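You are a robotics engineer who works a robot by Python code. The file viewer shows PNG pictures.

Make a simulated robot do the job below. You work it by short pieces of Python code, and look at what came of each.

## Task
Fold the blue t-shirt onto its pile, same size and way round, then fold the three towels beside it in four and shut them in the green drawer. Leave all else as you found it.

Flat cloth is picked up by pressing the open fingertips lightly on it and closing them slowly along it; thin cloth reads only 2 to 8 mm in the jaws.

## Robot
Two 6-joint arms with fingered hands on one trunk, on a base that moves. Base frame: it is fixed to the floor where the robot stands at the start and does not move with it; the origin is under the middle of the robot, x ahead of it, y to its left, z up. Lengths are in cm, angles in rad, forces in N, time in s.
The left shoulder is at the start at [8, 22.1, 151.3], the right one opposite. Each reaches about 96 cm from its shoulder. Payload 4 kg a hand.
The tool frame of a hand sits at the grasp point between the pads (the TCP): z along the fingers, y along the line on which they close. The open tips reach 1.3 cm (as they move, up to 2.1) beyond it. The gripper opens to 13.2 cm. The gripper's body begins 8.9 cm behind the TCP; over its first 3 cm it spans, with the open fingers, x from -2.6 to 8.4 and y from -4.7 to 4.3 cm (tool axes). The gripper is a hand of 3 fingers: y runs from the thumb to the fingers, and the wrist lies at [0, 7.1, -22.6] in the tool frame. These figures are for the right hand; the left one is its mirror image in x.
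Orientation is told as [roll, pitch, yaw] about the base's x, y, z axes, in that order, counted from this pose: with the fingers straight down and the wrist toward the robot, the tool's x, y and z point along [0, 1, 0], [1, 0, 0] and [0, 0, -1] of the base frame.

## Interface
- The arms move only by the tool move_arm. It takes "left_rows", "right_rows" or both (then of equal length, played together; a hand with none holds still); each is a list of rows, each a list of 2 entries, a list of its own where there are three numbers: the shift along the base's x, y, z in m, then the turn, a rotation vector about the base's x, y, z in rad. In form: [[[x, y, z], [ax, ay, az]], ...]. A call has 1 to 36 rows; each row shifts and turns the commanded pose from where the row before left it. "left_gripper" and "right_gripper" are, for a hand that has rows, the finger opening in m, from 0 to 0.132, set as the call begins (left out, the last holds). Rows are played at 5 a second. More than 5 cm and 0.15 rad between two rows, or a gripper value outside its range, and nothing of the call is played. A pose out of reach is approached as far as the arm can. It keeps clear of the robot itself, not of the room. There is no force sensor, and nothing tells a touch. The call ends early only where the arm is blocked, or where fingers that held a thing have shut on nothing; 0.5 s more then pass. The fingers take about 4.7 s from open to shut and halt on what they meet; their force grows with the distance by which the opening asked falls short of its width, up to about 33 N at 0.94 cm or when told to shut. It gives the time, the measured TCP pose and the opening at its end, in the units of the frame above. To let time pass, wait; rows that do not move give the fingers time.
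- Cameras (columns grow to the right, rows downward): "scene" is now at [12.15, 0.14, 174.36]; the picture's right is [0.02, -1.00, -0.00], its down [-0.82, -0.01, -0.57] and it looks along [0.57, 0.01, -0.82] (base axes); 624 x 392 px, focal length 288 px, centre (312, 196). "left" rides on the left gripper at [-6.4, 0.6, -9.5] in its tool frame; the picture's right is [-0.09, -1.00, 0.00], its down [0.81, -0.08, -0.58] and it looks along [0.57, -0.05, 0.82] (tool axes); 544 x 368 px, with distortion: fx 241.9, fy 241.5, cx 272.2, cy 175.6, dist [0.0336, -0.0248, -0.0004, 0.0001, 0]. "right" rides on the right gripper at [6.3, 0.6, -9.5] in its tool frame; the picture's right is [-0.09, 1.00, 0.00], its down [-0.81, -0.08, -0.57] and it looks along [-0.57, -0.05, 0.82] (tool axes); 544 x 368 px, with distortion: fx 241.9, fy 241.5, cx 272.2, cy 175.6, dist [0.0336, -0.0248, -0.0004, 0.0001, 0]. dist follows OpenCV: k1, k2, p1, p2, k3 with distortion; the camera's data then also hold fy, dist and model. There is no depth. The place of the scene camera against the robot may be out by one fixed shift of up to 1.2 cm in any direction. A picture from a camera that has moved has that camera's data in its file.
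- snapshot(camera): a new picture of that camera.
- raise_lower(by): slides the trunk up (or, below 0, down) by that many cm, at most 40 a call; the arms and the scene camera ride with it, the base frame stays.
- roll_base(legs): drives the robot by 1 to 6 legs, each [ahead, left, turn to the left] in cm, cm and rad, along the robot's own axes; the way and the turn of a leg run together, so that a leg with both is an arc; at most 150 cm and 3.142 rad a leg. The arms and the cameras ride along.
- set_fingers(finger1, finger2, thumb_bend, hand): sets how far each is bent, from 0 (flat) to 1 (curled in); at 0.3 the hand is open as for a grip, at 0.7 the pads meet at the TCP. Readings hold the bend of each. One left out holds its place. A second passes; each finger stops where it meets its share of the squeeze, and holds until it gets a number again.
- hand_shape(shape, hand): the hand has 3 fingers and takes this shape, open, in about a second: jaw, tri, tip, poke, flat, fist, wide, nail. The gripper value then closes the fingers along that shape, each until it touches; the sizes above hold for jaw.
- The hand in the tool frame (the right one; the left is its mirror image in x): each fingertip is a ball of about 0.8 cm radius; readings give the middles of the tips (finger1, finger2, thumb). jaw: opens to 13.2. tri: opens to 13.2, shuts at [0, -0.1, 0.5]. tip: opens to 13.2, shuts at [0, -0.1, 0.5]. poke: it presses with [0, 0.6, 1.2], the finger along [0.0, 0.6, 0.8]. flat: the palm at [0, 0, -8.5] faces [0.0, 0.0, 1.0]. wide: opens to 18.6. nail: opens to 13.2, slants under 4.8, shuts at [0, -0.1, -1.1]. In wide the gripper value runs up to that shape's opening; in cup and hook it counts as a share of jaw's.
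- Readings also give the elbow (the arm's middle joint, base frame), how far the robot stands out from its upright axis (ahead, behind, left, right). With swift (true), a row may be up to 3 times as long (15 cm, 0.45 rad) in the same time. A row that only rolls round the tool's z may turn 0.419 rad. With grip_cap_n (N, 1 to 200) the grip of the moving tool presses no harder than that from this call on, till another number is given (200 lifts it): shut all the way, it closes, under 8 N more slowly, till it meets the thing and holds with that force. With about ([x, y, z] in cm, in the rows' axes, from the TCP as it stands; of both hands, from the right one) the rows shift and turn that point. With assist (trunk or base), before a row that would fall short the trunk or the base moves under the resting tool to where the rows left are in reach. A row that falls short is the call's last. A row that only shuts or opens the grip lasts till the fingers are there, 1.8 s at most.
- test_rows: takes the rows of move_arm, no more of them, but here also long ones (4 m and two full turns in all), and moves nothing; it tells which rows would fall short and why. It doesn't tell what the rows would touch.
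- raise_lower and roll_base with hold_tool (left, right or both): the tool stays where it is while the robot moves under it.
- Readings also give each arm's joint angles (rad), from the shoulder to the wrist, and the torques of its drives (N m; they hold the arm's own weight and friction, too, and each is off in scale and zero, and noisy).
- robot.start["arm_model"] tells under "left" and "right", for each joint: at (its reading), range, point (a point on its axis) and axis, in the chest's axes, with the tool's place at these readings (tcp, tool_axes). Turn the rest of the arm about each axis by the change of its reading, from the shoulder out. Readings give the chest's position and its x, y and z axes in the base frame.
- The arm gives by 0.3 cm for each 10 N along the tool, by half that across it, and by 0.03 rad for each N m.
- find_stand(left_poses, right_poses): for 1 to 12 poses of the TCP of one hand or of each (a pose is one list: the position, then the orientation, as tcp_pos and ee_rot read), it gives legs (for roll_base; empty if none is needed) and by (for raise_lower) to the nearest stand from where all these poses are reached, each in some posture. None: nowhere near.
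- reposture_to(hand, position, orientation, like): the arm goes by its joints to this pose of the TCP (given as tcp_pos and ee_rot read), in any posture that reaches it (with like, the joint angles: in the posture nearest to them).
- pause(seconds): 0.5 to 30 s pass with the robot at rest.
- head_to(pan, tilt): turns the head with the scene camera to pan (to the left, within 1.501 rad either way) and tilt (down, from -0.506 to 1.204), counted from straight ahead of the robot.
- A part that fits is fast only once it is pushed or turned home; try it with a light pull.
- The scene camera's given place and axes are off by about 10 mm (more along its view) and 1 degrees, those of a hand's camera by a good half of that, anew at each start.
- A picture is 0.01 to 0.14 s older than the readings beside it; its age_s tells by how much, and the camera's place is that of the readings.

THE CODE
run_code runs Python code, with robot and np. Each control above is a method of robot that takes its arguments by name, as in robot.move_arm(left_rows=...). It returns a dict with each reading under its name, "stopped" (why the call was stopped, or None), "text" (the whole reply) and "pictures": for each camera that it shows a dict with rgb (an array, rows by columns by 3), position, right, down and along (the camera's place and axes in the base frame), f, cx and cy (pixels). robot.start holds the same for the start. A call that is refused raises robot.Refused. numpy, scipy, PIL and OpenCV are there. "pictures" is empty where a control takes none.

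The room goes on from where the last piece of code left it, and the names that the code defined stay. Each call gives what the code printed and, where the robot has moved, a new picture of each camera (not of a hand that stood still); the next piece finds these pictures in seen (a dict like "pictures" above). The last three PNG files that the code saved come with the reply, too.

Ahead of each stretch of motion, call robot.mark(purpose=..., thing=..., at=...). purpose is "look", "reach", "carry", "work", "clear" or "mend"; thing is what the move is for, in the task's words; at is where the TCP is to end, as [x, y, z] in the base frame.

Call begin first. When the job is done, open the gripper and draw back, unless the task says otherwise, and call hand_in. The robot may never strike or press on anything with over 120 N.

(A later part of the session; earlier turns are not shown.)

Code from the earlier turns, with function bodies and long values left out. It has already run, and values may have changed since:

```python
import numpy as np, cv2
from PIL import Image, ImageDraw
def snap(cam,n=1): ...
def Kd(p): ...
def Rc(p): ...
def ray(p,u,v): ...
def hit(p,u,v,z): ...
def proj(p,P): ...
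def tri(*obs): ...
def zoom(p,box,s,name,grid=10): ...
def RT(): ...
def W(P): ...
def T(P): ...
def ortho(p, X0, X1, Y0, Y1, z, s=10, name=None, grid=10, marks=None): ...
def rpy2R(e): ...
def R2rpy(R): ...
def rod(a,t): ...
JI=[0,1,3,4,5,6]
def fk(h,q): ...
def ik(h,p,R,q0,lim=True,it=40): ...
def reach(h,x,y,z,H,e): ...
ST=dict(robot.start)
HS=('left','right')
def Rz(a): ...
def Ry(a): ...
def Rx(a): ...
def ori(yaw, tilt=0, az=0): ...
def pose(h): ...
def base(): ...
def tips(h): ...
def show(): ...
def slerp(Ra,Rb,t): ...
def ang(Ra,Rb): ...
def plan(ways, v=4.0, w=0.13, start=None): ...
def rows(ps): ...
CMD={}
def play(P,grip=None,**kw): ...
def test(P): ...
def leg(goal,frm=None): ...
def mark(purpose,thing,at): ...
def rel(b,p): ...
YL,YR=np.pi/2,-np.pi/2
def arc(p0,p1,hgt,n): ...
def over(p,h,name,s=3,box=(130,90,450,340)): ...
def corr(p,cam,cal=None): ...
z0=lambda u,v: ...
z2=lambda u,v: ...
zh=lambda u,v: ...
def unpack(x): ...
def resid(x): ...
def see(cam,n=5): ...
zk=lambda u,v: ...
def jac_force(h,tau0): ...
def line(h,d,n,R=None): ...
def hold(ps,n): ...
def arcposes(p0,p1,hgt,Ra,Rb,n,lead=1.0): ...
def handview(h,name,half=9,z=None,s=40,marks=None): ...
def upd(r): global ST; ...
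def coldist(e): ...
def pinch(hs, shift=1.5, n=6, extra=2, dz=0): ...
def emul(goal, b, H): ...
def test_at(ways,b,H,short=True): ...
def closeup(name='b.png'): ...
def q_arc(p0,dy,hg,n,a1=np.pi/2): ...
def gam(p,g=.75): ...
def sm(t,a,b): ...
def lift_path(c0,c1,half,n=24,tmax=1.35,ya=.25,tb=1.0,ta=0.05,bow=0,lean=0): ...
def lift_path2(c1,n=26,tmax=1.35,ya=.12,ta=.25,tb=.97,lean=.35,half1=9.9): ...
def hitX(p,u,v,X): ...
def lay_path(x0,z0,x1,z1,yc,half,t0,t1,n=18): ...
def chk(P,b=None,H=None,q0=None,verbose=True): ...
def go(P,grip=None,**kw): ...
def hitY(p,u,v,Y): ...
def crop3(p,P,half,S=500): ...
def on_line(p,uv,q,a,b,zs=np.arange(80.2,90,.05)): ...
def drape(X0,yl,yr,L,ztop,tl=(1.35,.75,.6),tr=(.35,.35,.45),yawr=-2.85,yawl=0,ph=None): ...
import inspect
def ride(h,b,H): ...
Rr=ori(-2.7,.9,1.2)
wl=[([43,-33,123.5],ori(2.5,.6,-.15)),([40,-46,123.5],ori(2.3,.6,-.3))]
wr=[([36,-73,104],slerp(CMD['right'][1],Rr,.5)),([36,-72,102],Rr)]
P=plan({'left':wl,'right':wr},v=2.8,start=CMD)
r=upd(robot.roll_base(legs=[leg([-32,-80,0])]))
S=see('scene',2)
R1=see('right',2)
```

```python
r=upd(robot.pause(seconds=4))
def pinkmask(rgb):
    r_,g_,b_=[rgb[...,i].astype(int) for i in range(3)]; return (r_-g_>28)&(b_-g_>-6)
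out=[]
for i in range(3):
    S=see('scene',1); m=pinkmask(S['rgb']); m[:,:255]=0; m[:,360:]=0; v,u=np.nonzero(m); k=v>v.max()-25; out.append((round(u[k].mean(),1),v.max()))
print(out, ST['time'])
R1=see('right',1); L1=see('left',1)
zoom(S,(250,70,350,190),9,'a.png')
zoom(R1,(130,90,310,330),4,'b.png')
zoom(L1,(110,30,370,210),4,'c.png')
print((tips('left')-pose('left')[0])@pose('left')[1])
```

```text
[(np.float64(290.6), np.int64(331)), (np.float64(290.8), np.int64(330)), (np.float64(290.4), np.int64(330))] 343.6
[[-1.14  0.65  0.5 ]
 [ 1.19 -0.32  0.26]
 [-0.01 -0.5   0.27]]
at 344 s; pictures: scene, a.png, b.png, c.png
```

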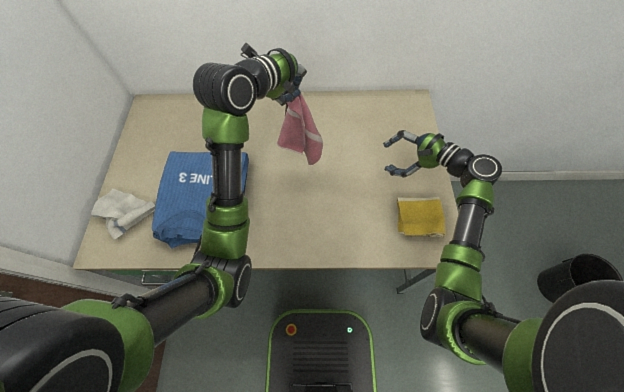

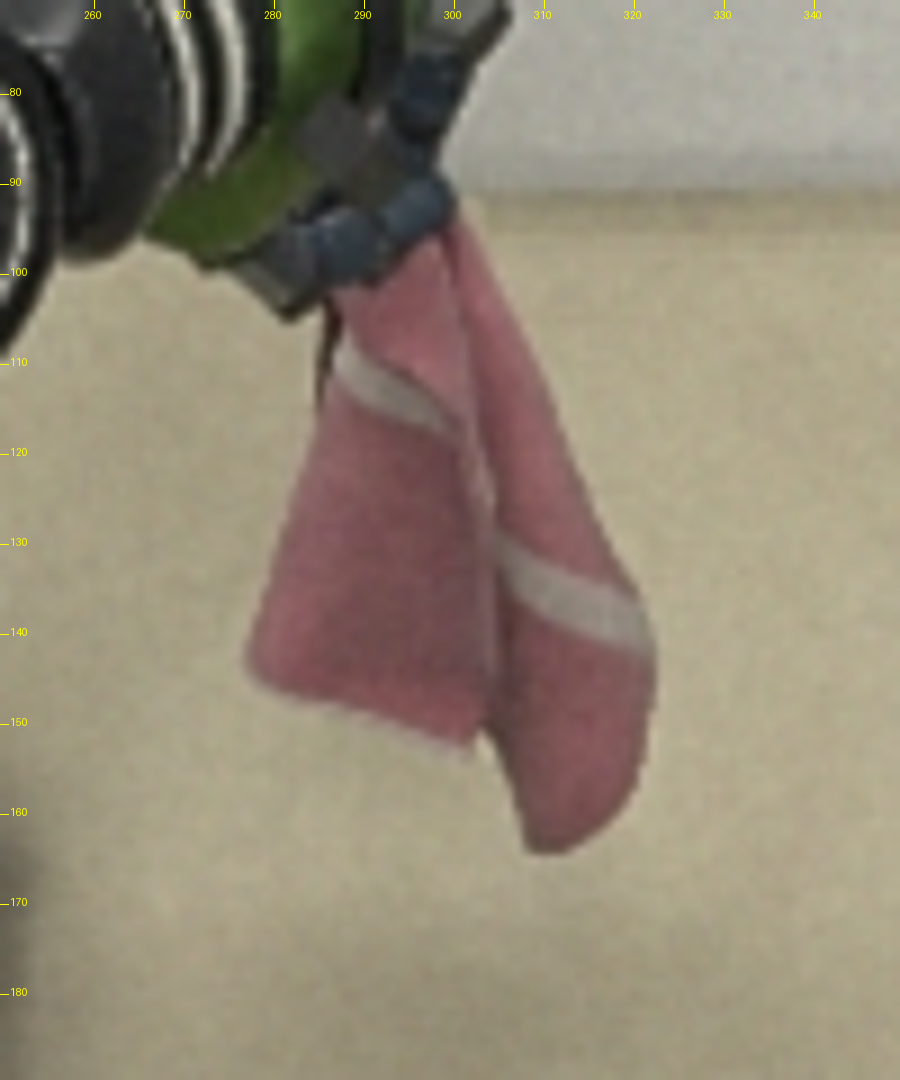

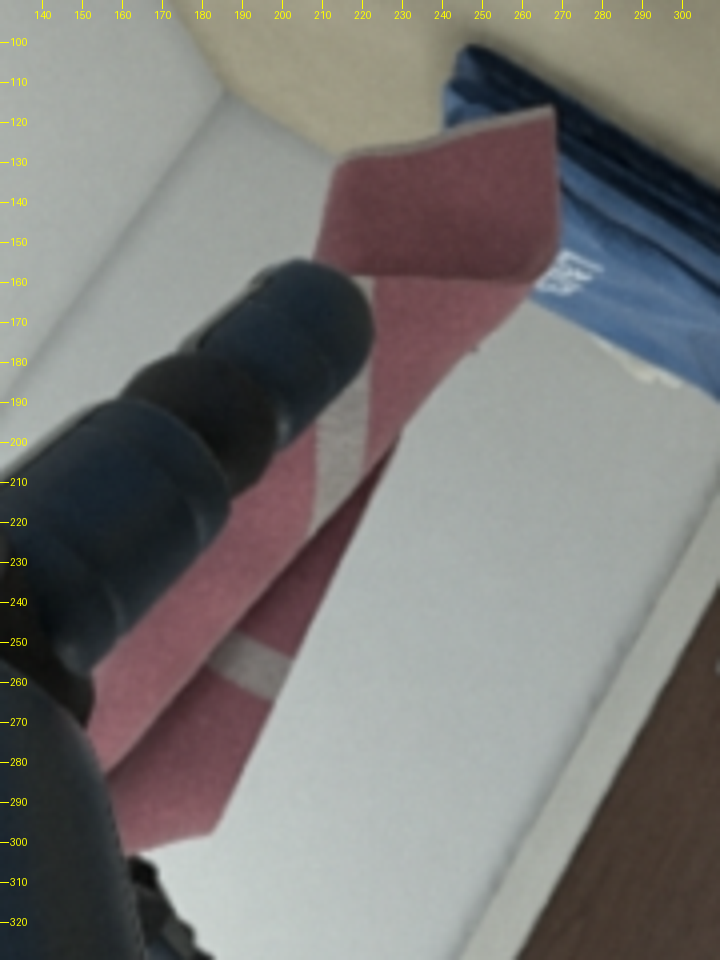

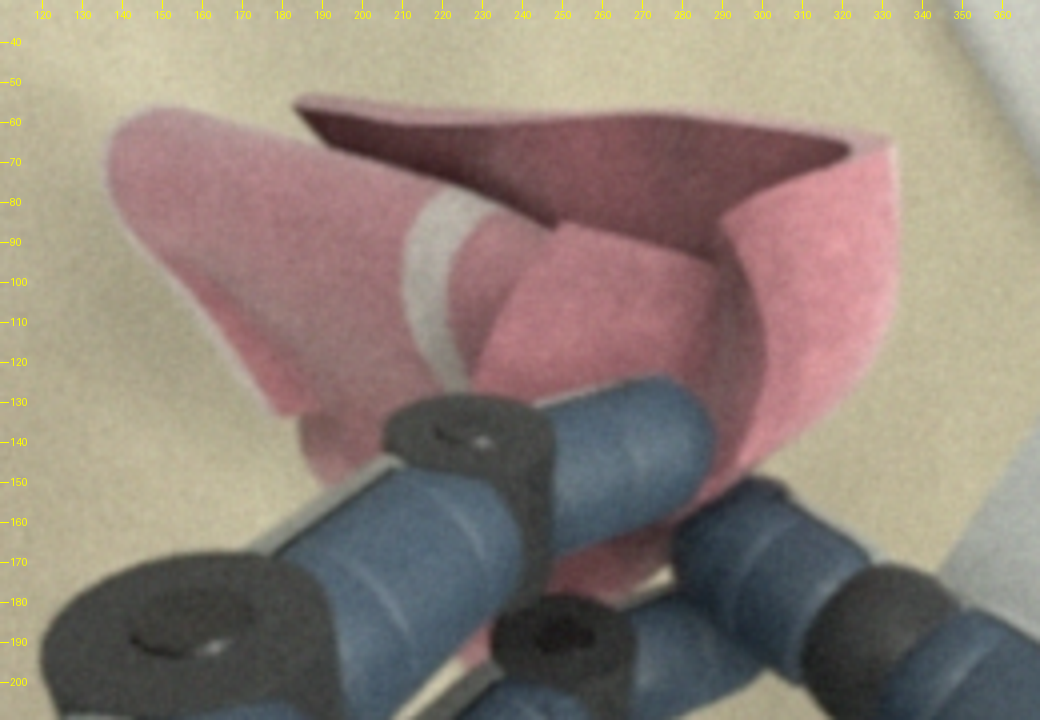

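```python
def epi(pa,uv,pb,ts):
    o=np.array(pa['position']); r_=ray(pa,*uv); r_=r_/np.linalg.norm(r_)
    for t in ts:
        X=o+r_*t; print('   ',t,T(X),np.round(np.ravel(proj(pb,X[None])),1))
def upright(p,name,center,dirn,half=12,s=36):
    # picture of the plane through center, facing dirn (level), up = z
    d=np.array(dirn,float); d/=np.linalg.norm(d); rt=np.cross(d,[0,0,1.]); n=int(2*half*s)
    a=(np.arange(n)+.5)/s-half; U,V=np.meshgrid(a,-a)
    Pt=np.array(center)+U.ravel()[:,None]*rt+V.ravel()[:,None]*np.array([0,0,1.])
    uv=np.nan_to_num(proj(p,W(Pt)),nan=-10).reshape(n,n,2).astype(np.float32)
    o=cv2.remap(p['rgb'],uv[...,0],uv[...,1],cv2.INTER_CUBIC)
    if name: Image.fromarray(o).save(name)
    return o
for uv in ((268,116),(213,130),(269,152),(259,160),(215,158),(183,297)):
    print(uv); epi(R1,uv,S,(22,25,28,31,34,37))
print(T(R1['position']),T(S['position']),T(L1['position']))
upright(R1,'a.png',[31,-76,105],[0,1,0],half=22,s=20);
```

```text
(268, 116)
    22 [ 29.43 -91.45  96.41] [355.9 159.4]
    25 [ 29.79 -88.67  95.34] [346.5 160.4]
    28 [ 30.14 -85.89  94.26] [337.4 161.5]
    31 [ 30.49 -83.12  93.18] [328.5 162.5]
    34 [ 30.85 -80.34  92.11] [319.9 163.4]
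    37 [ 31.2  -77.56  91.03] [311.4 164.4]
(213, 130)
    22 [ 32.83 -91.1   99.99] [355.4 143.4]
    25 [ 33.65 -88.27  99.4 ] [345.7 142.5]
    28 [ 34.47 -85.44  98.81] [336.3 141.6]
    31 [ 35.29 -82.62  98.22] [327.  140.7]
    34 [ 36.1  -79.79  97.63] [318.  139.9]
    37 [ 36.92 -76.97  97.04] [309.1 139. ]
(269, 152)
    22 [ 27.74 -90.51  98.92] [354.1 159.6]
    25 [ 27.86 -87.6   98.18] [344.1 160.7]
    28 [ 27.98 -84.7   97.44] [334.3 161.8]
    31 [ 28.1  -81.79  96.71] [324.7 162.9]
    34 [ 28.22 -78.89  95.97] [315.3 163.9]
    37 [ 28.34 -75.98  95.24] [306. 165.]
(259, 160)
    22 [ 28.14 -90.29  99.98] [353.6 156.5]
    25 [ 28.31 -87.35  99.39] [343.5 157.2]
    28 [ 28.49 -84.41  98.8 ] [333.5 157.9]
    31 [ 28.66 -81.48  98.21] [323.7 158.6]
    34 [ 28.84 -78.54  97.62] [314.1 159.3]
    37 [ 29.02 -75.61  97.03] [304.5 160. ]
(215, 158)
    22 [ 31.5  -90.45 101.92] [354.2 143.2]
    25 [ 32.14 -87.54 101.59] [344.1 142.2]
    28 [ 32.78 -84.62 101.26] [334.1 141.3]
    31 [ 33.41 -81.71 100.94] [324.3 140.3]
    34 [ 34.05 -78.8  100.61] [314.7 139.4]
    37 [ 34.68 -75.88 100.28] [305.2 138.5]
(183, 297)
    22 [ 27.46 -91.39 112.47] [363.3 131.2]
    25 [ 27.54 -88.61 113.58] [352.8 128.3]
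    28 [ 27.62 -85.83 114.69] [342.1 125.3]
    31 [ 27.71 -83.04 115.81] [331.1 122.2]
    34 [ 27.79 -80.26 116.92] [319.7 119.1]
    37 [ 27.88 -77.47 118.03] [308.1 115.8]
[  26.84 -111.82  104.31] [-19.76 -79.73 171.82] [ 29.35 -67.21 132.64]
at 344 s; pictures: a.png
```

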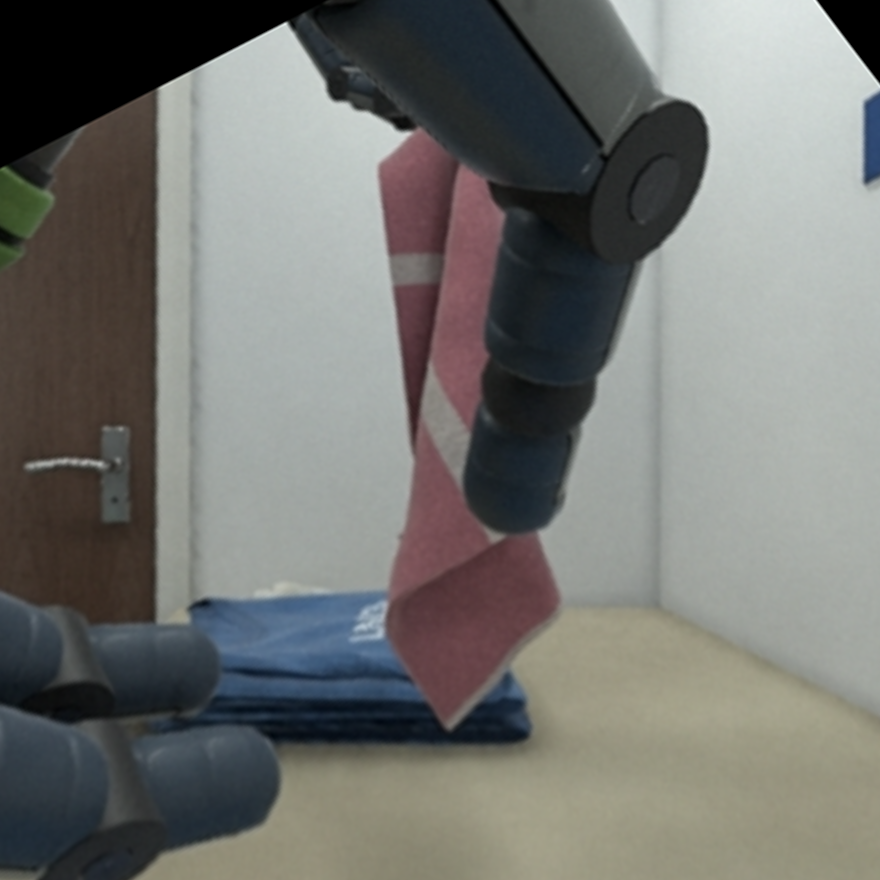

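```python
for up,dz in ((.1,0),(.35,6),(.55,10)):
    Ra=ori(YR,np.pi/2+up,0); zc=93.4+dz; d=Ra[:,2]
    c=np.array([31.2,-76.8,zc])
    wr=[([23,-88,zc+3],slerp(CMD['right'][1],Ra,.6)),(c-d*9,Ra),(c,Ra),([31,-85,zc+9],ori(-.8,1.55)),([30,-90,121],ori(0,1.5))]
    wl=[([31,-73.84,123.43+dz*.6],CMD['left'][1]),([30.92,-73.84,123.43+dz],CMD['left'][1]),([30.92,-73.84,123.43+dz],CMD['left'][1]),([31,-67,118],CMD['left'][1]),([30,-65,108],CMD['left'][1])]
    print(up,dz); chk(plan({'left':wl,'right':wr},start=CMD))
```

```text
0.1 0
  left OK err 0.02 margin 0.44 (j3) step 0.04 elbow z 113 Y -58 col 21.0 wrist Y -56 X 15  q [ 0.04  0.05  1.93  0.81 -1.02  2.06]
  right NOT OK err 5.83 margin 0.00 (j4) step 0.70 elbow z 112 Y -96 col 12.6 wrist Y -84 X 14 [16, 17, 18, 19, 20] q [-0.36  0.02  2.18 -0.25 -1.43  0.29]
0.35 6
  left OK err 0.01 margin 0.40 (j3) step 0.05 elbow z 113 Y -58 col 21.0 wrist Y -56 X 15  q [ 0.04  0.05  1.93  0.81 -1.02  2.06]
  right NOT OK err 4.60 margin 0.00 (j4) step 0.68 elbow z 112 Y -96 col 12.0 wrist Y -84 X 14 [16, 17, 18, 19, 20, 21, 22] q [-0.36  0.02  2.18 -0.25 -1.43  0.29]
0.55 10
  left OK err 0.01 margin 0.37 (j6) step 0.05 elbow z 113 Y -58 col 21.0 wrist Y -56 X 15  q [ 0.04  0.05  1.93  0.81 -1.02  2.06]
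  right NOT OK err 3.17 margin 0.00 (j4) step 0.66 elbow z 112 Y -94 col 11.8 wrist Y -84 X 14 [15, 16, 17, 18, 19, 20, 21] q [-0.36  0.02  2.18 -0.25 -1.43  0.29]
at 344 s; pictures: none, as the robot has not moved
```

```python
def qtraj(h,ps,b=None,H=None,q=None,every=2):
    b=base() if b is None else b; H=ST['chest position'][2] if H is None else H
    q=np.array(ST[h+'_joint angles'])[JI] if q is None else q
    for i,(p,R) in enumerate(ps):
        pc=Rz(-b[2])@(p-np.array([b[0],b[1],H]))-np.array([.2,0,0]); q,e=ik(h,pc,Rz(-b[2])@R,q,it=60)
        if i%every==0 or i==len(ps)-1:
            pts=fk(h,q)[2]; print('  ',i,np.round(p,0),q,'e %.1f'%e,'wrist z %.0f'%(pts[4][2]+H))
for up,dz,az in ((.1,0,.5),(.35,6,.5),(-.1,0,.5)):
    Ra=ori(YR+az,np.pi/2+up,az); zc=93.4+dz; d=Ra[:,2]
    c=np.array([31.2,-76.8,zc])
    wr=[(c-d*9,Ra),(c,Ra),([31,-85,zc+11],ori(-.8+az,1.55,az)),([30,-90,121],ori(.1,1.5,.1))]
    print(up,dz,az); qtraj('right',plan({'right':wr},start=CMD)['right'])
```

```text
0.1 0 0.5
   0 [  27. -100.  102.] [ 0.38  0.1   1.55  1.41 -1.13  2.29] e 0.0 wrist z 112
   2 [ 26. -98. 101.] [ 0.33  0.03  1.59  1.49 -1.08  1.98] e 0.0 wrist z 111
   4 [ 26. -96. 100.] [ 0.27 -0.04  1.6   1.59 -1.05  1.65] e 0.0 wrist z 109
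   6 [ 26. -94.  99.] [ 0.21 -0.08  1.59  1.69 -1.04  1.3 ] e 0.0 wrist z 106
   8 [ 25. -92.  98.] [ 0.14 -0.12  1.54  1.78 -1.05  0.95] e 0.0 wrist z 104
   10 [ 25. -89.  97.] [ 0.08 -0.12  1.47  1.86 -1.08  0.59] e 0.0 wrist z 101
   12 [ 25. -87.  96.] [ 0.02 -0.11  1.37  1.91 -1.12  0.24] e 0.0 wrist z 98
   14 [ 24. -85.  95.] [-0.04 -0.08  1.24  1.93 -1.16 -0.09] e 0.0 wrist z 95
   16 [ 24. -83.  94.] [-0.08 -0.03  1.09  1.94 -1.19 -0.42] e 0.0 wrist z 93
   18 [ 23. -81.  93.] [-0.13  0.05  0.92  1.93 -1.22 -0.75] e 0.0 wrist z 90
   20 [ 29. -78.  93.] [-0.18  0.22  0.7   1.99 -1.19 -0.81] e 0.0 wrist z 91
   22 [ 31. -78.  95.] [-0.17  0.21  0.85  1.84 -1.09 -0.72] e 0.0 wrist z 94
   24 [ 31. -81.  99.] [-0.11  0.08  1.23  1.47 -1.03 -0.5 ] e 0.0 wrist z 101
   26 [ 31. -84. 103.] [-0.06  0.02  1.49  1.15 -1.06 -0.36] e 0.0 wrist z 107
   28 [ 31. -86. 107.] [-0.07 -0.03  1.73  0.83 -1.09 -0.19] e 0.0 wrist z 113
   30 [ 31. -87. 112.] [-0.13 -0.05  1.94  0.48 -1.15  0.  ] e 0.0 wrist z 120
   32 [ 30. -89. 116.] [-0.21 -0.04  2.1   0.16 -1.27  0.12] e 0.0 wrist z 125
   34 [ 30. -90. 121.] [-0.29  0.    2.19 -0.14 -1.41  0.16] e 0.0 wrist z 130
0.35 6 0.5
   0 [  27. -100.  102.] [ 0.38  0.1   1.55  1.41 -1.13  2.29] e 0.0 wrist z 112
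   2 [ 27. -98. 101.] [ 0.33  0.01  1.61  1.5  -1.05  1.99] e 0.0 wrist z 111
   4 [ 26. -96. 101.] [ 0.27 -0.06  1.63  1.63 -1.    1.64] e 0.0 wrist z 109
   6 [ 26. -94. 100.] [ 0.2  -0.11  1.62  1.77 -0.98  1.27] e 0.0 wrist z 106
   8 [ 26. -92. 100.] [ 0.13 -0.14  1.56  1.91 -0.99  0.87] e 0.0 wrist z 104
   10 [ 25. -90.  99.] [ 0.06 -0.15  1.48  2.03 -1.04  0.49] e 0.0 wrist z 101
   12 [ 25. -88.  98.] [-0.   -0.13  1.36  2.1  -1.11  0.13] e 0.0 wrist z 98
   14 [ 25. -86.  98.] [-0.06 -0.08  1.22  2.14 -1.2  -0.22] e 0.0 wrist z 95
   16 [ 24. -84.  97.] [-0.1  -0.    1.04  2.14 -1.28 -0.55] e 0.0 wrist z 92
   18 [ 24. -82.  97.] [-0.13  0.09  0.83  2.11 -1.36 -0.88] e 0.0 wrist z 90
   20 [ 26. -80.  97.] [-0.17  0.22  0.66  2.11 -1.37 -1.05] e 0.0 wrist z 90
   22 [ 31. -77.  99.] [-0.22  0.39  0.47  2.15 -1.35 -1.08] e 0.0 wrist z 92
   24 [ 31. -79. 103.] [-0.14  0.14  1.09  1.8  -1.12 -0.73] e 0.0 wrist z 99
   26 [ 31. -81. 106.] [-0.09  0.05  1.42  1.43 -1.07 -0.46] e 0.0 wrist z 106
   28 [ 31. -84. 109.] [-0.05  0.01  1.67  1.09 -1.13 -0.23] e 0.0 wrist z 112
   30 [ 31. -86. 112.] [-0.07 -0.02  1.87  0.78 -1.19 -0.07] e 0.0 wrist z 118
   32 [ 31. -87. 115.] [-0.13 -0.03  2.02  0.47 -1.24  0.05] e 0.0 wrist z 123
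   34 [ 30. -89. 118.] [-0.21 -0.02  2.13  0.16 -1.32  0.13] e 0.0 wrist z 127
   36 [ 30. -90. 121.] [-0.29  0.    2.19 -0.14 -1.41  0.16] e 0.0 wrist z 130
-0.1 0 0.5
   0 [  27. -100.  102.] [ 0.38  0.1   1.55  1.41 -1.13  2.29] e 0.0 wrist z 112
   2 [ 26. -98. 101.] [ 0.33  0.04  1.59  1.48 -1.1   2.  ] e 0.0 wrist z 111
   4 [ 26. -95. 100.] [ 0.27 -0.02  1.61  1.54 -1.09  1.69] e 0.0 wrist z 109
   6 [ 26. -93.  99.] [ 0.21 -0.06  1.61  1.61 -1.08  1.38] e 0.0 wrist z 108
   8 [ 25. -91.  98.] [ 0.14 -0.1   1.59  1.65 -1.09  1.06] e 0.0 wrist z 106
   10 [ 25. -89.  97.] [ 0.08 -0.12  1.55  1.69 -1.1   0.74] e 0.0 wrist z 104
   12 [ 24. -87.  97.] [ 0.02 -0.12  1.49  1.7  -1.1   0.43] e 0.0 wrist z 102
   14 [ 24. -84.  96.] [-0.04 -0.11  1.41  1.7  -1.1   0.13] e 0.0 wrist z 100
   16 [ 24. -82.  95.] [-0.1  -0.09  1.32  1.69 -1.09 -0.17] e 0.0 wrist z 98
   18 [ 26. -80.  94.] [-0.16  0.01  1.18  1.71 -1.06 -0.33] e 0.0 wrist z 96
   20 [ 31. -77.  93.] [-0.21  0.19  0.92  1.77 -1.02 -0.42] e 0.0 wrist z 96
   22 [ 31. -80.  97.] [-0.15  0.1   1.21  1.47 -1.   -0.33] e 0.0 wrist z 101
   24 [ 31. -82. 101.] [-0.1   0.04  1.42  1.22 -1.04 -0.29] e 0.0 wrist z 105
   26 [ 31. -85. 104.] [-0.05 -0.    1.6   1.   -1.09 -0.31] e 0.0 wrist z 110
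   28 [ 31. -86. 109.] [-0.1  -0.05  1.85  0.65 -1.11 -0.09] e 0.0 wrist z 117
   30 [ 30. -88. 114.] [-0.17 -0.05  2.03  0.32 -1.2   0.07] e 0.0 wrist z 123
   32 [ 30. -89. 119.] [-0.25 -0.02  2.15  0.01 -1.34  0.15] e 0.0 wrist z 128
   33 [ 30. -90. 121.] [-0.29  0.    2.19 -0.14 -1.41  0.16] e 0.0 wrist z 130
at 344 s; pictures: none, as the robot has not moved
```

```python
up,dz,az=.3,6,.35
Ra=ori(YR+az,np.pi/2+up,az); d=Ra[:,2]; c=np.array([31.2,-76.8,93.4+dz])
pl,Rl=CMD['left']
P=plan({'right':[(c-d*9,Ra)]},w=.14,start=CMD)
n=len(P['right'])-1
P['left']=[(pl+np.array([0,0,dz*(1-np.cos(np.pi*min(1,i/(n*.7))))/2]),Rl) for i in range(n+1)]
qtraj('right',plan({'right':[(c-d*9,Ra),(c,Ra),([31,-85,c[2]+11],ori(-.8+.5,1.55,.5)),([30,-90,121],ori(.1,1.5,.1))]},start=CMD)['right'],every=4)
mark('reach','pink towel, lowest corner',c)
r=go(P,{'right':6.5})
R1=see('right',1); S=see('scene',1)
Image.fromarray(R1['rgb']).resize((1088,736),Image.BICUBIC).save('c.png')
zoom(S,(250,60,350,200),7,'a.png')
```

```text
0 [  27. -100.  102.] [ 0.38  0.1   1.55  1.41 -1.13  2.29] e 0.0 wrist z 112
   4 [ 26. -96. 101.] [ 0.25 -0.07  1.67  1.56 -0.96  1.7 ] e 0.0 wrist z 110
   8 [ 25. -91. 100.] [ 0.08 -0.18  1.65  1.83 -0.87  0.94] e 0.0 wrist z 105
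   12 [ 24. -87.  99.] [-0.09 -0.19  1.48  2.1  -0.9   0.14] e 0.0 wrist z 100
   16 [ 24. -83.  98.] [-0.21 -0.1   1.21  2.24 -1.02 -0.57] e 0.0 wrist z 94
   20 [ 26. -79.  98.] [-0.28  0.09  0.89  2.26 -1.11 -1.04] e 0.0 wrist z 91
   24 [ 31. -79. 103.] [-0.2   0.09  1.18  1.83 -0.95 -0.71] e 0.0 wrist z 99
   28 [ 31. -84. 109.] [-0.07 -0.    1.68  1.07 -1.1  -0.22] e 0.0 wrist z 113
   32 [ 31. -87. 115.] [-0.13 -0.03  2.02  0.47 -1.24  0.05] e 0.0 wrist z 123
   36 [ 30. -90. 121.] [-0.29  0.    2.19 -0.14 -1.41  0.16] e 0.0 wrist z 130
  right OK err 0.01 margin 0.60 (j4) step 0.23 elbow z 112 Y -101 col 13.5 wrist Y -94 X 14  q [-0.27  0.03  0.94  2.26 -1.13 -1.06]
  left OK err 0.01 margin 0.40 (j3) step 0.02 elbow z 115 Y -60 col 28.0 wrist Y -65 X 15  q [-0.18  0.43  2.16  0.47 -1.41  2.58]
at 349 s; pictures: scene, right, left, c.png, a.png
```

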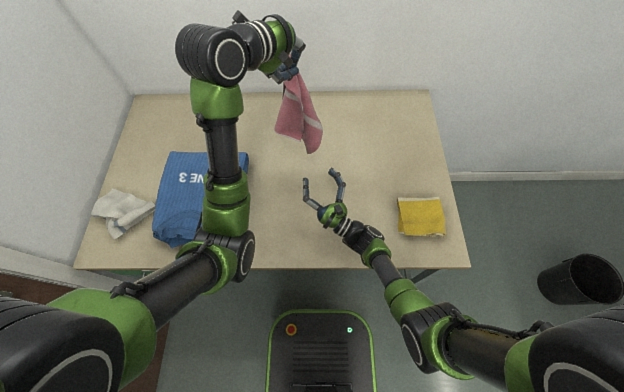

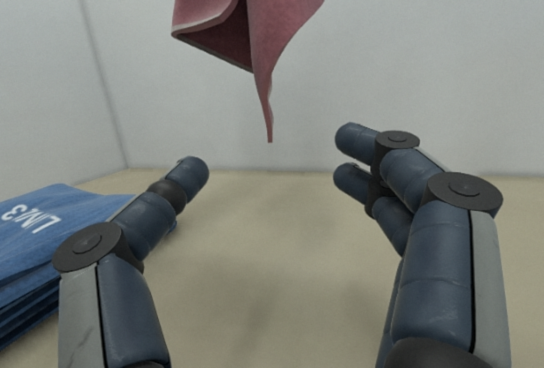

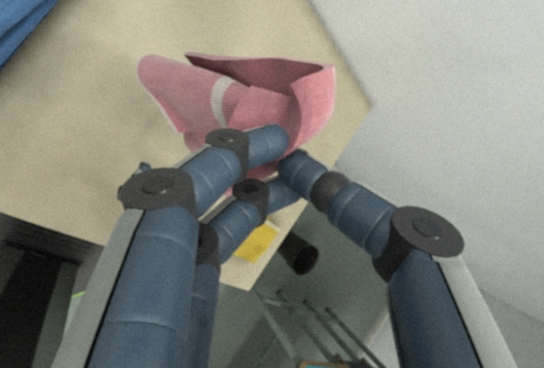

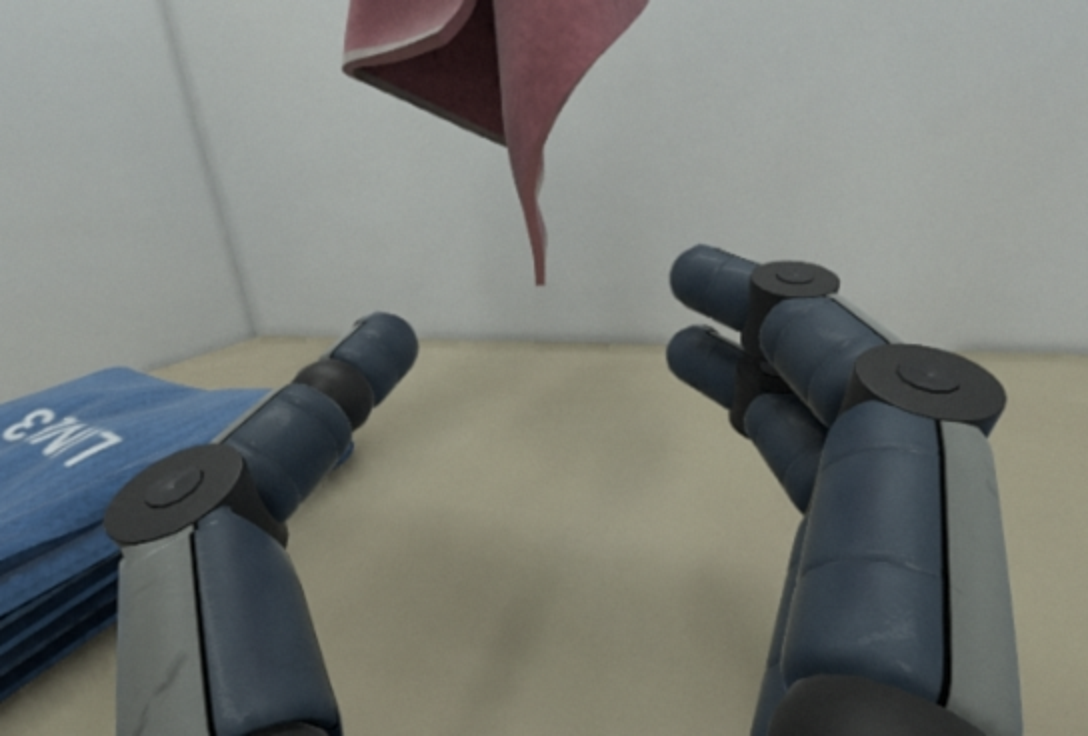

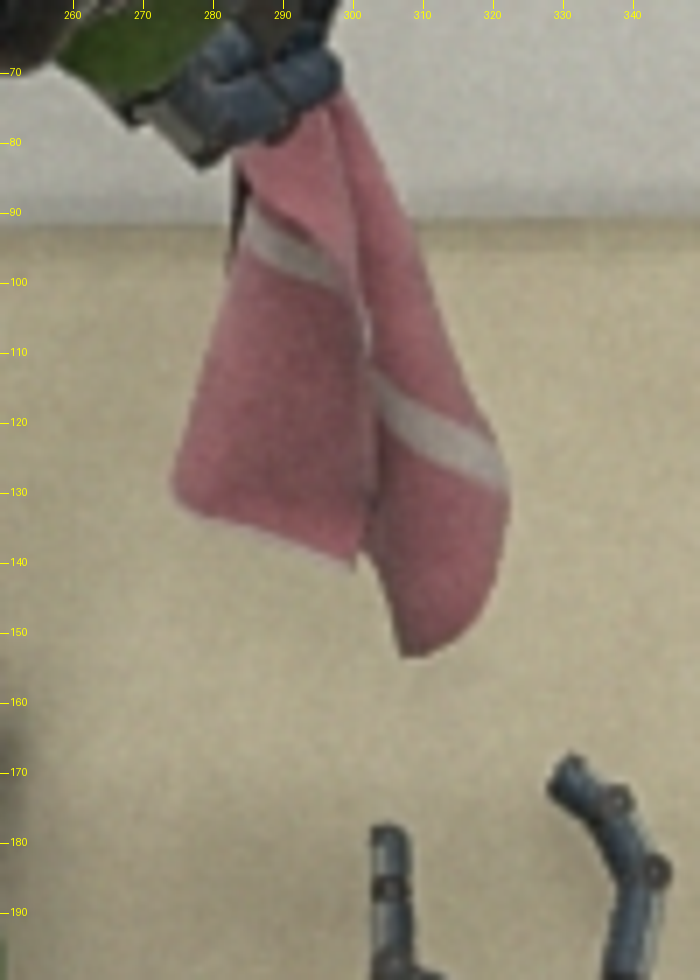

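```python
epi(R1,(270,142.5),S,(16,17,18,19,20,21))
o=T(R1['position']); rr=RT().T@ray(R1,270,142.5); rr/=np.linalg.norm(rr)
a0=np.array([30.85,-80.34,98.11]); da=np.array([31.2,-77.56,97.03])-a0; da/=np.linalg.norm(da)
ts=np.linalg.lstsq(np.c_[rr,-da],a0-o,rcond=None)[0]; tipc=(o+rr*ts[0]+a0+da*ts[1])/2
print(tipc,np.linalg.norm(o+rr*ts[0]-a0-da*ts[1]))
```

```text
16 [ 26.95 -78.18  97.45] [313.  164.9]
    17 [ 27.86 -77.8   97.28] [311.8 162.7]
    18 [ 28.77 -77.41  97.11] [310.5 160.5]
    19 [ 29.68 -77.03  96.94] [309.3 158.3]
    20 [ 30.59 -76.65  96.77] [308.1 156.2]
    21 [ 31.49 -76.26  96.6 ] [306.9 154.1]
[ 31.35 -76.33  96.59] 0.06848719354012925
at 349 s; pictures: none, as the robot has not moved
```

```python
c=np.array([31.1,-76.45,99.2])
r=go(plan({'right':[(c-d*3,Ra),(c,Ra)]},v=[2,1],start=CMD),{'right':3})
R1=see('right',1)
r=play({'right':hold([CMD['right']],7)},{'right':0})
print(ST['right_width'],(tips('right')-pose('right')[0])@pose('right')[1])
R2=see('right',1)
Image.fromarray(np.hstack([R1['rgb'],R2['rgb']])).resize((1632,552),Image.BICUBIC).save('b.png')
```

```text
right OK err 0.02 margin 0.59 (j4) step 0.05 elbow z 113 Y -98 col 19.1 wrist Y -90 X 13  q [-0.3   0.25  0.73  2.27 -1.1  -1.05]
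0.0 [[ 1.26  0.39  0.53]
 [-1.26  0.62  0.62]
 [ 0.02 -0.66  0.36]]
at 355 s; pictures: scene, right, b.png
```

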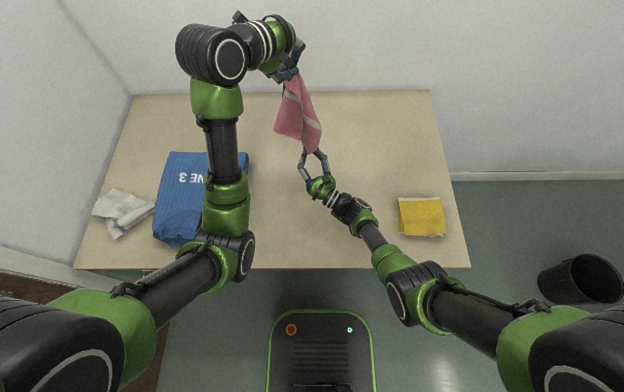

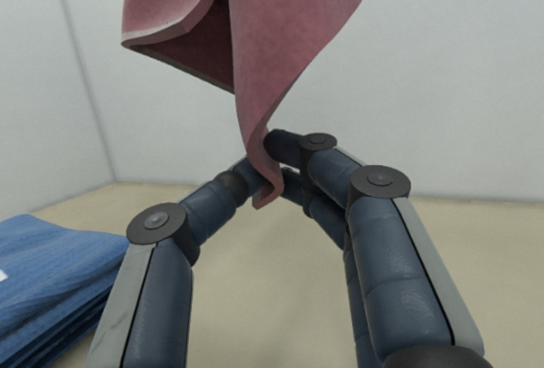

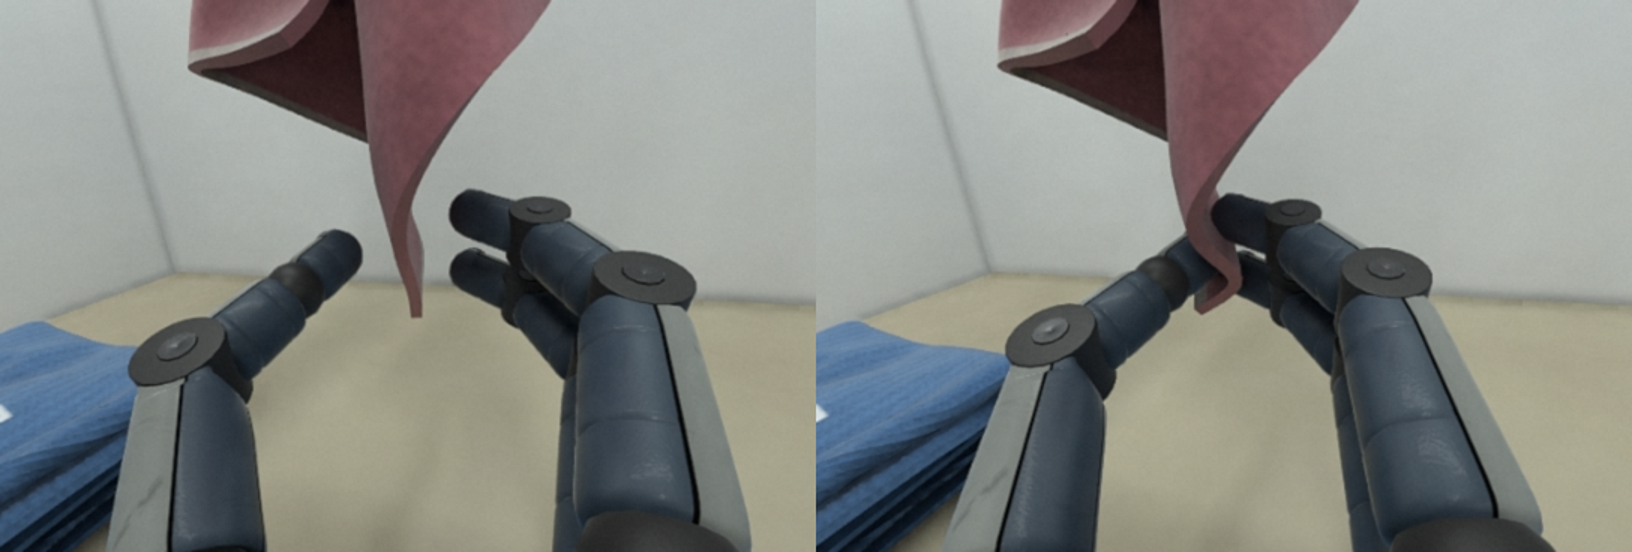

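```python
pl,Rl=CMD['left']
wr=[([34,-83,108],ori(-.8+.5,1.6,.5)),([38,-87,117],ori(0,1.52,.25)),([41,-87,123],ori(.1,1.5,.1))]
wl=[([33,-68,122],ori(2.25,.65,-.35)),([36,-67,112],ori(2.15,.7,-.4)),([38,-72,103],ori(2.0,.8,-.5))]
P=plan({'left':wl,'right':wr},v=3,start=CMD)
print([round(np.linalg.norm(a[0]-b[0]),0) for a,b in zip(P['left'],P['right'])])
mark('work','pink towel, hang it from its corner',[41,-87,123])
r=go(P)
print((tips('right')-pose('right')[0])@pose('right')[1])
S=see('scene',1); zoom(S,(230,50,400,200),6,'a.png')
```

```text
[np.float64(30.0), np.float64(28.0), np.float64(26.0), np.float64(25.0), np.float64(23.0), np.float64(22.0), np.float64(21.0), np.float64(21.0), np.float64(19.0), np.float64(18.0), np.float64(18.0), np.float64(19.0), np.float64(21.0), np.float64(21.0), np.float64(22.0), np.float64(23.0), np.float64(25.0)]
  left OK err 0.01 margin 0.40 (j3) step 0.14 elbow z 114 Y -57 col 26.0 wrist Y -56 X 22  q [-0.02  0.23  1.46  1.27 -0.92  1.4 ]
  right OK err 0.01 margin 0.59 (j4) step 0.20 elbow z 113 Y -98 col 21.0 wrist Y -89 X 19  q [-0.29  0.3   1.86 -0.13 -1.38  0.16]
[[ 1.18  0.45  0.51]
 [-1.24  0.39  0.46]
 [ 0.02 -0.35  0.33]]
at 360 s; pictures: scene, right, left, a.png
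```

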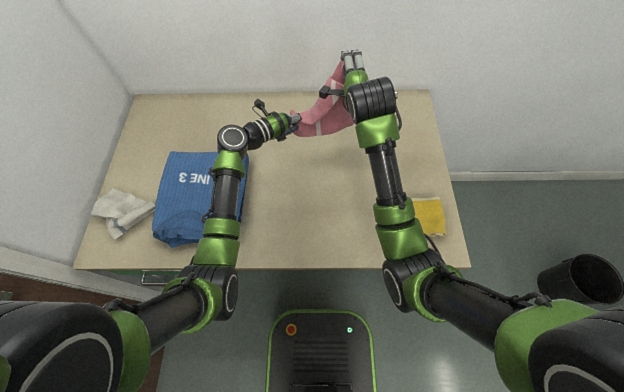

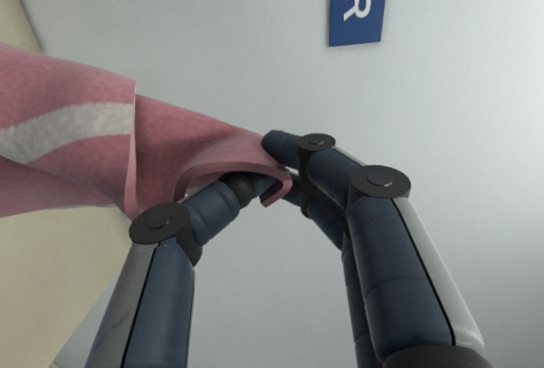

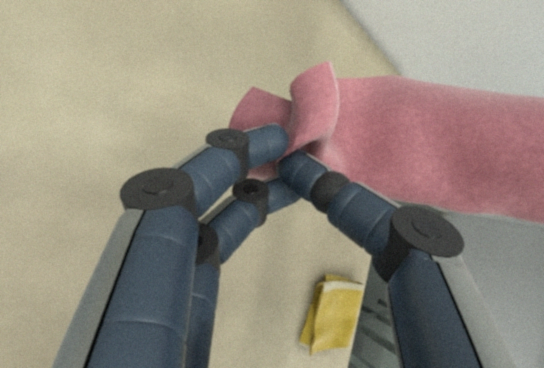

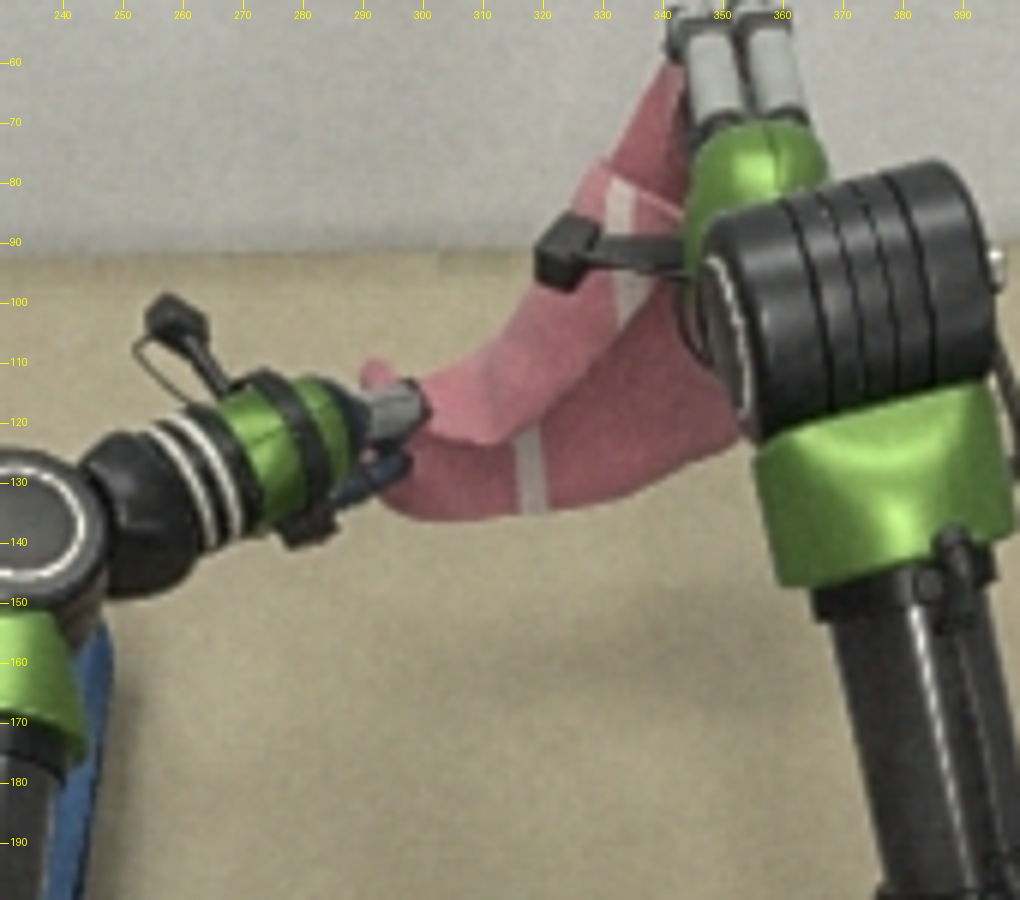

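```python
pl,Rl=CMD['left']
Rb=ori(YL-.6,np.pi/2-.1,-.6)
wl=[(pl+[0,-1,-.8],Rl),([33,-71,101],slerp(Rl,Rb,.4)),([25,-74,99],Rb)]
P=plan({'left':wl},v=[.35,2.5,2.5],start=CMD)
mark('clear','pink towel, left hand lets go',[25,-74,99])
r=go(P,{'left':6})
r=upd(robot.pause(seconds=3))
L1=see('left',1); S=see('scene',1); R1=see('right',1)
zoom(S,(270,50,400,200),6,'a.png')
Image.fromarray(L1['rgb']).resize((1088,736),Image.BICUBIC).save('c.png')
Image.fromarray(R1['rgb']).resize((1088,736),Image.BICUBIC).save('b.png')
```

```text
left OK err 0.01 margin 0.65 (j5) step 0.17 elbow z 112 Y -57 col 17.9 wrist Y -55 X 22  q [ 0.07 -0.04  1.39  1.54 -1.36 -0.14]
at 371 s; pictures: scene, left, a.png, c.png, b.png
```

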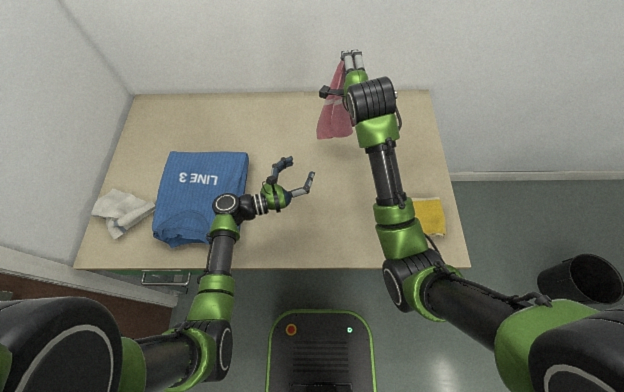

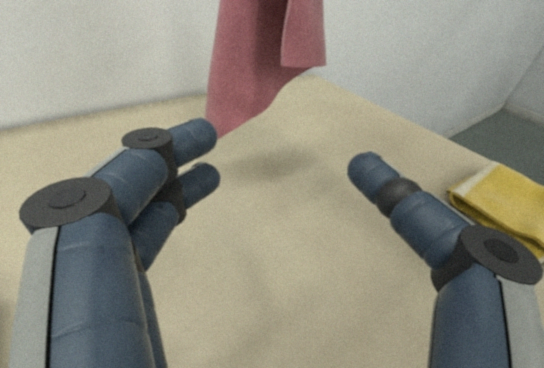

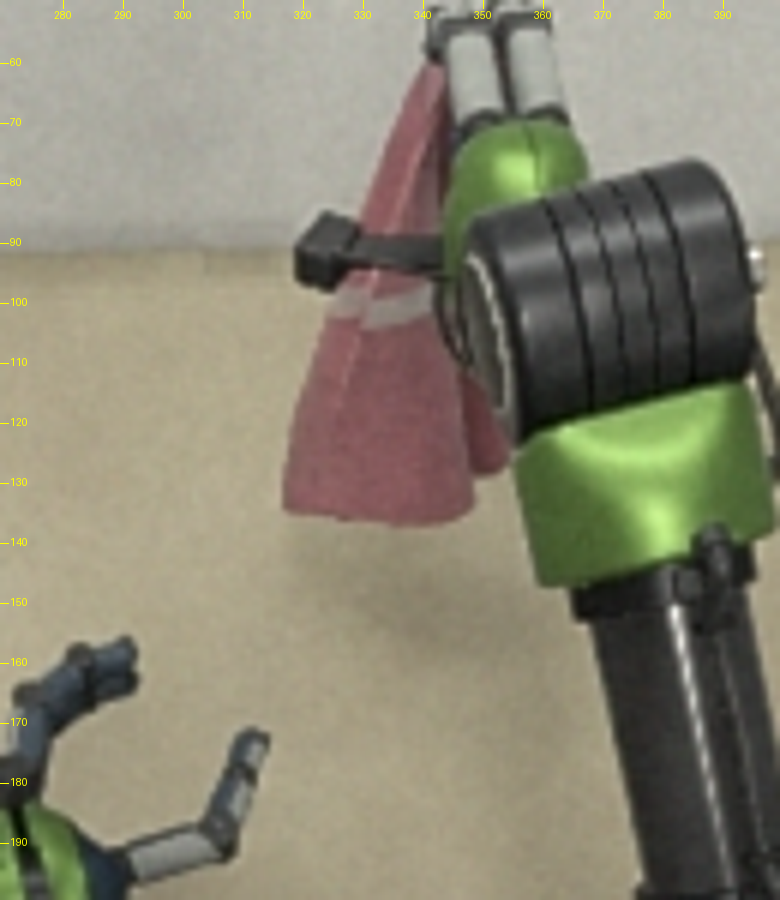

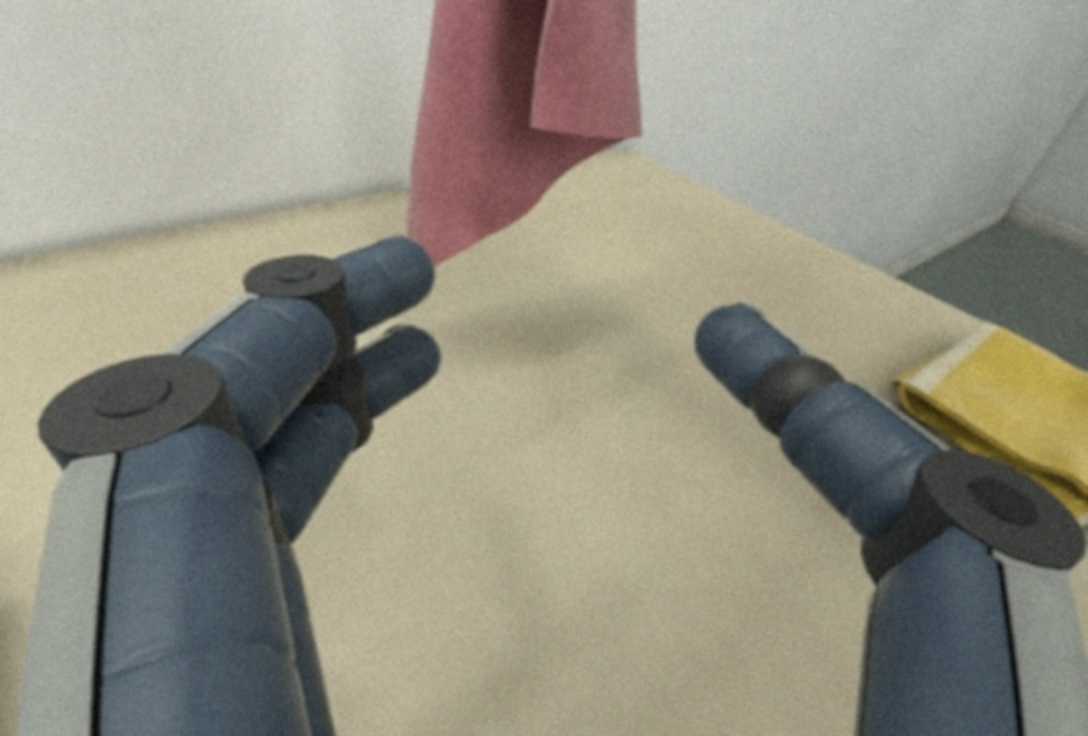

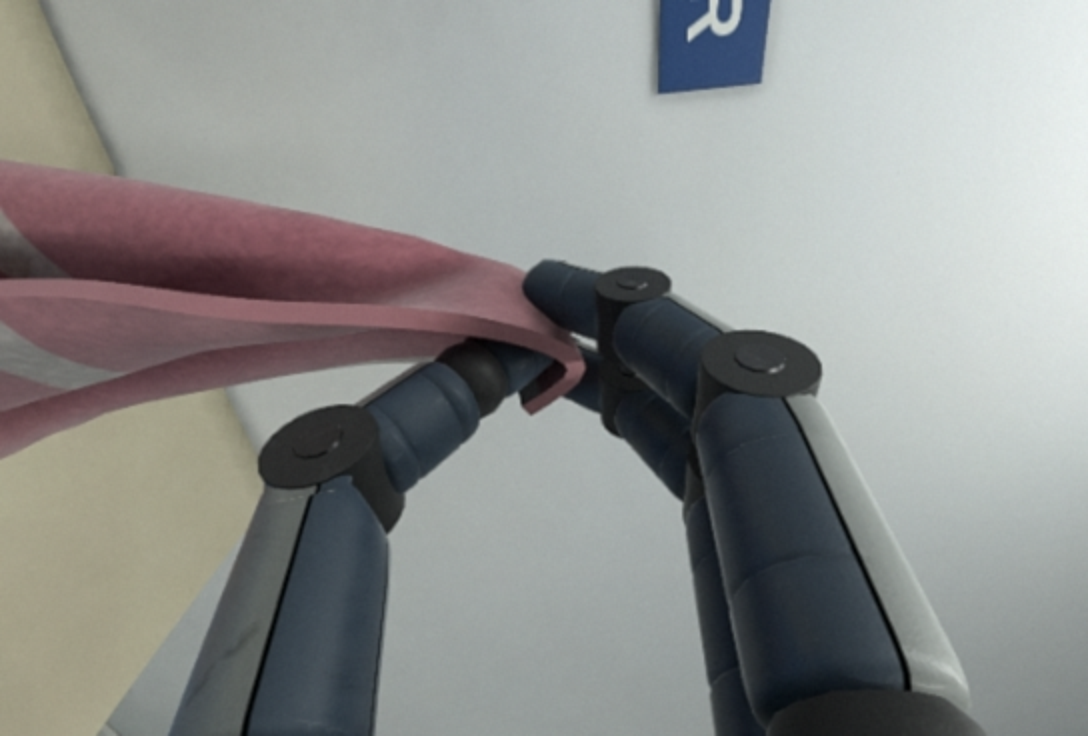

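```python
L1=see('left',1); S=see('scene',1)
zoom(S,(305,85,365,150),14,'a.png'); zoom(L1,(190,0,350,150),6,'b.png')
for uv in ((265.5,63.5),(320,67),(273,3),(204,128)):
    print(uv); epi(L1,uv,S,(18,20,22,24,26,28,30,33))
```

```text
(265.5, 63.5)
    18 [ 32.45 -77.79 101.21] [311.6 142.6]
    20 [ 34.04 -78.88 100.66] [315.2 139.4]
    22 [ 35.63 -79.96 100.1 ] [318.7 136.2]
    24 [ 37.21 -81.05  99.55] [322.2 133.2]
    26 [ 38.8  -82.13  98.99] [325.5 130.2]
    28 [ 40.38 -83.22  98.44] [328.8 127.3]
    30 [ 41.97 -84.31  97.88] [332.  124.5]
    33 [ 44.35 -85.93  97.05] [336.6 120.4]
(320, 67)
    18 [ 30.12 -80.59 101.34] [321.  148.7]
    20 [ 31.45 -81.98 100.8 ] [325.6 146. ]
    22 [ 32.77 -83.38 100.26] [330.1 143.4]
    24 [ 34.1  -84.77  99.72] [334.5 140.8]
    26 [ 35.43 -86.17  99.18] [338.8 138.4]
    28 [ 36.75 -87.57  98.63] [343.  135.9]
    30 [ 38.08 -88.96  98.09] [347.1 133.6]
    33 [ 40.07 -91.05  97.28] [353.1 130.1]
(273, 3)
    18 [ 32.81 -78.37 104.47] [313.3 134.7]
    20 [ 34.44 -79.52 104.28] [317.2 130.6]
    22 [ 36.06 -80.67 104.08] [321.1 126.6]
    24 [ 37.69 -81.81 103.89] [324.9 122.7]
    26 [ 39.32 -82.96 103.7 ] [328.6 118.8]
    28 [ 40.94 -84.11 103.51] [332.2 115. ]
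    30 [ 42.57 -85.26 103.31] [335.7 111.3]
    33 [ 45.01 -86.99 103.02] [341.  105.8]
(204, 128)
    18 [ 32.94 -73.19  97.29] [297.2 149.1]
    20 [ 34.58 -73.76  96.3 ] [299.3 146.6]
    22 [ 36.22 -74.33  95.31] [301.4 144.2]
    24 [ 37.87 -74.91  94.32] [303.4 141.9]
    26 [ 39.51 -75.48  93.33] [305.3 139.7]
    28 [ 41.15 -76.05  92.34] [307.1 137.5]
    30 [ 42.79 -76.63  91.35] [309.  135.4]
    33 [ 45.25 -77.49  89.86] [311.6 132.4]
at 372 s; pictures: a.png, b.png
```

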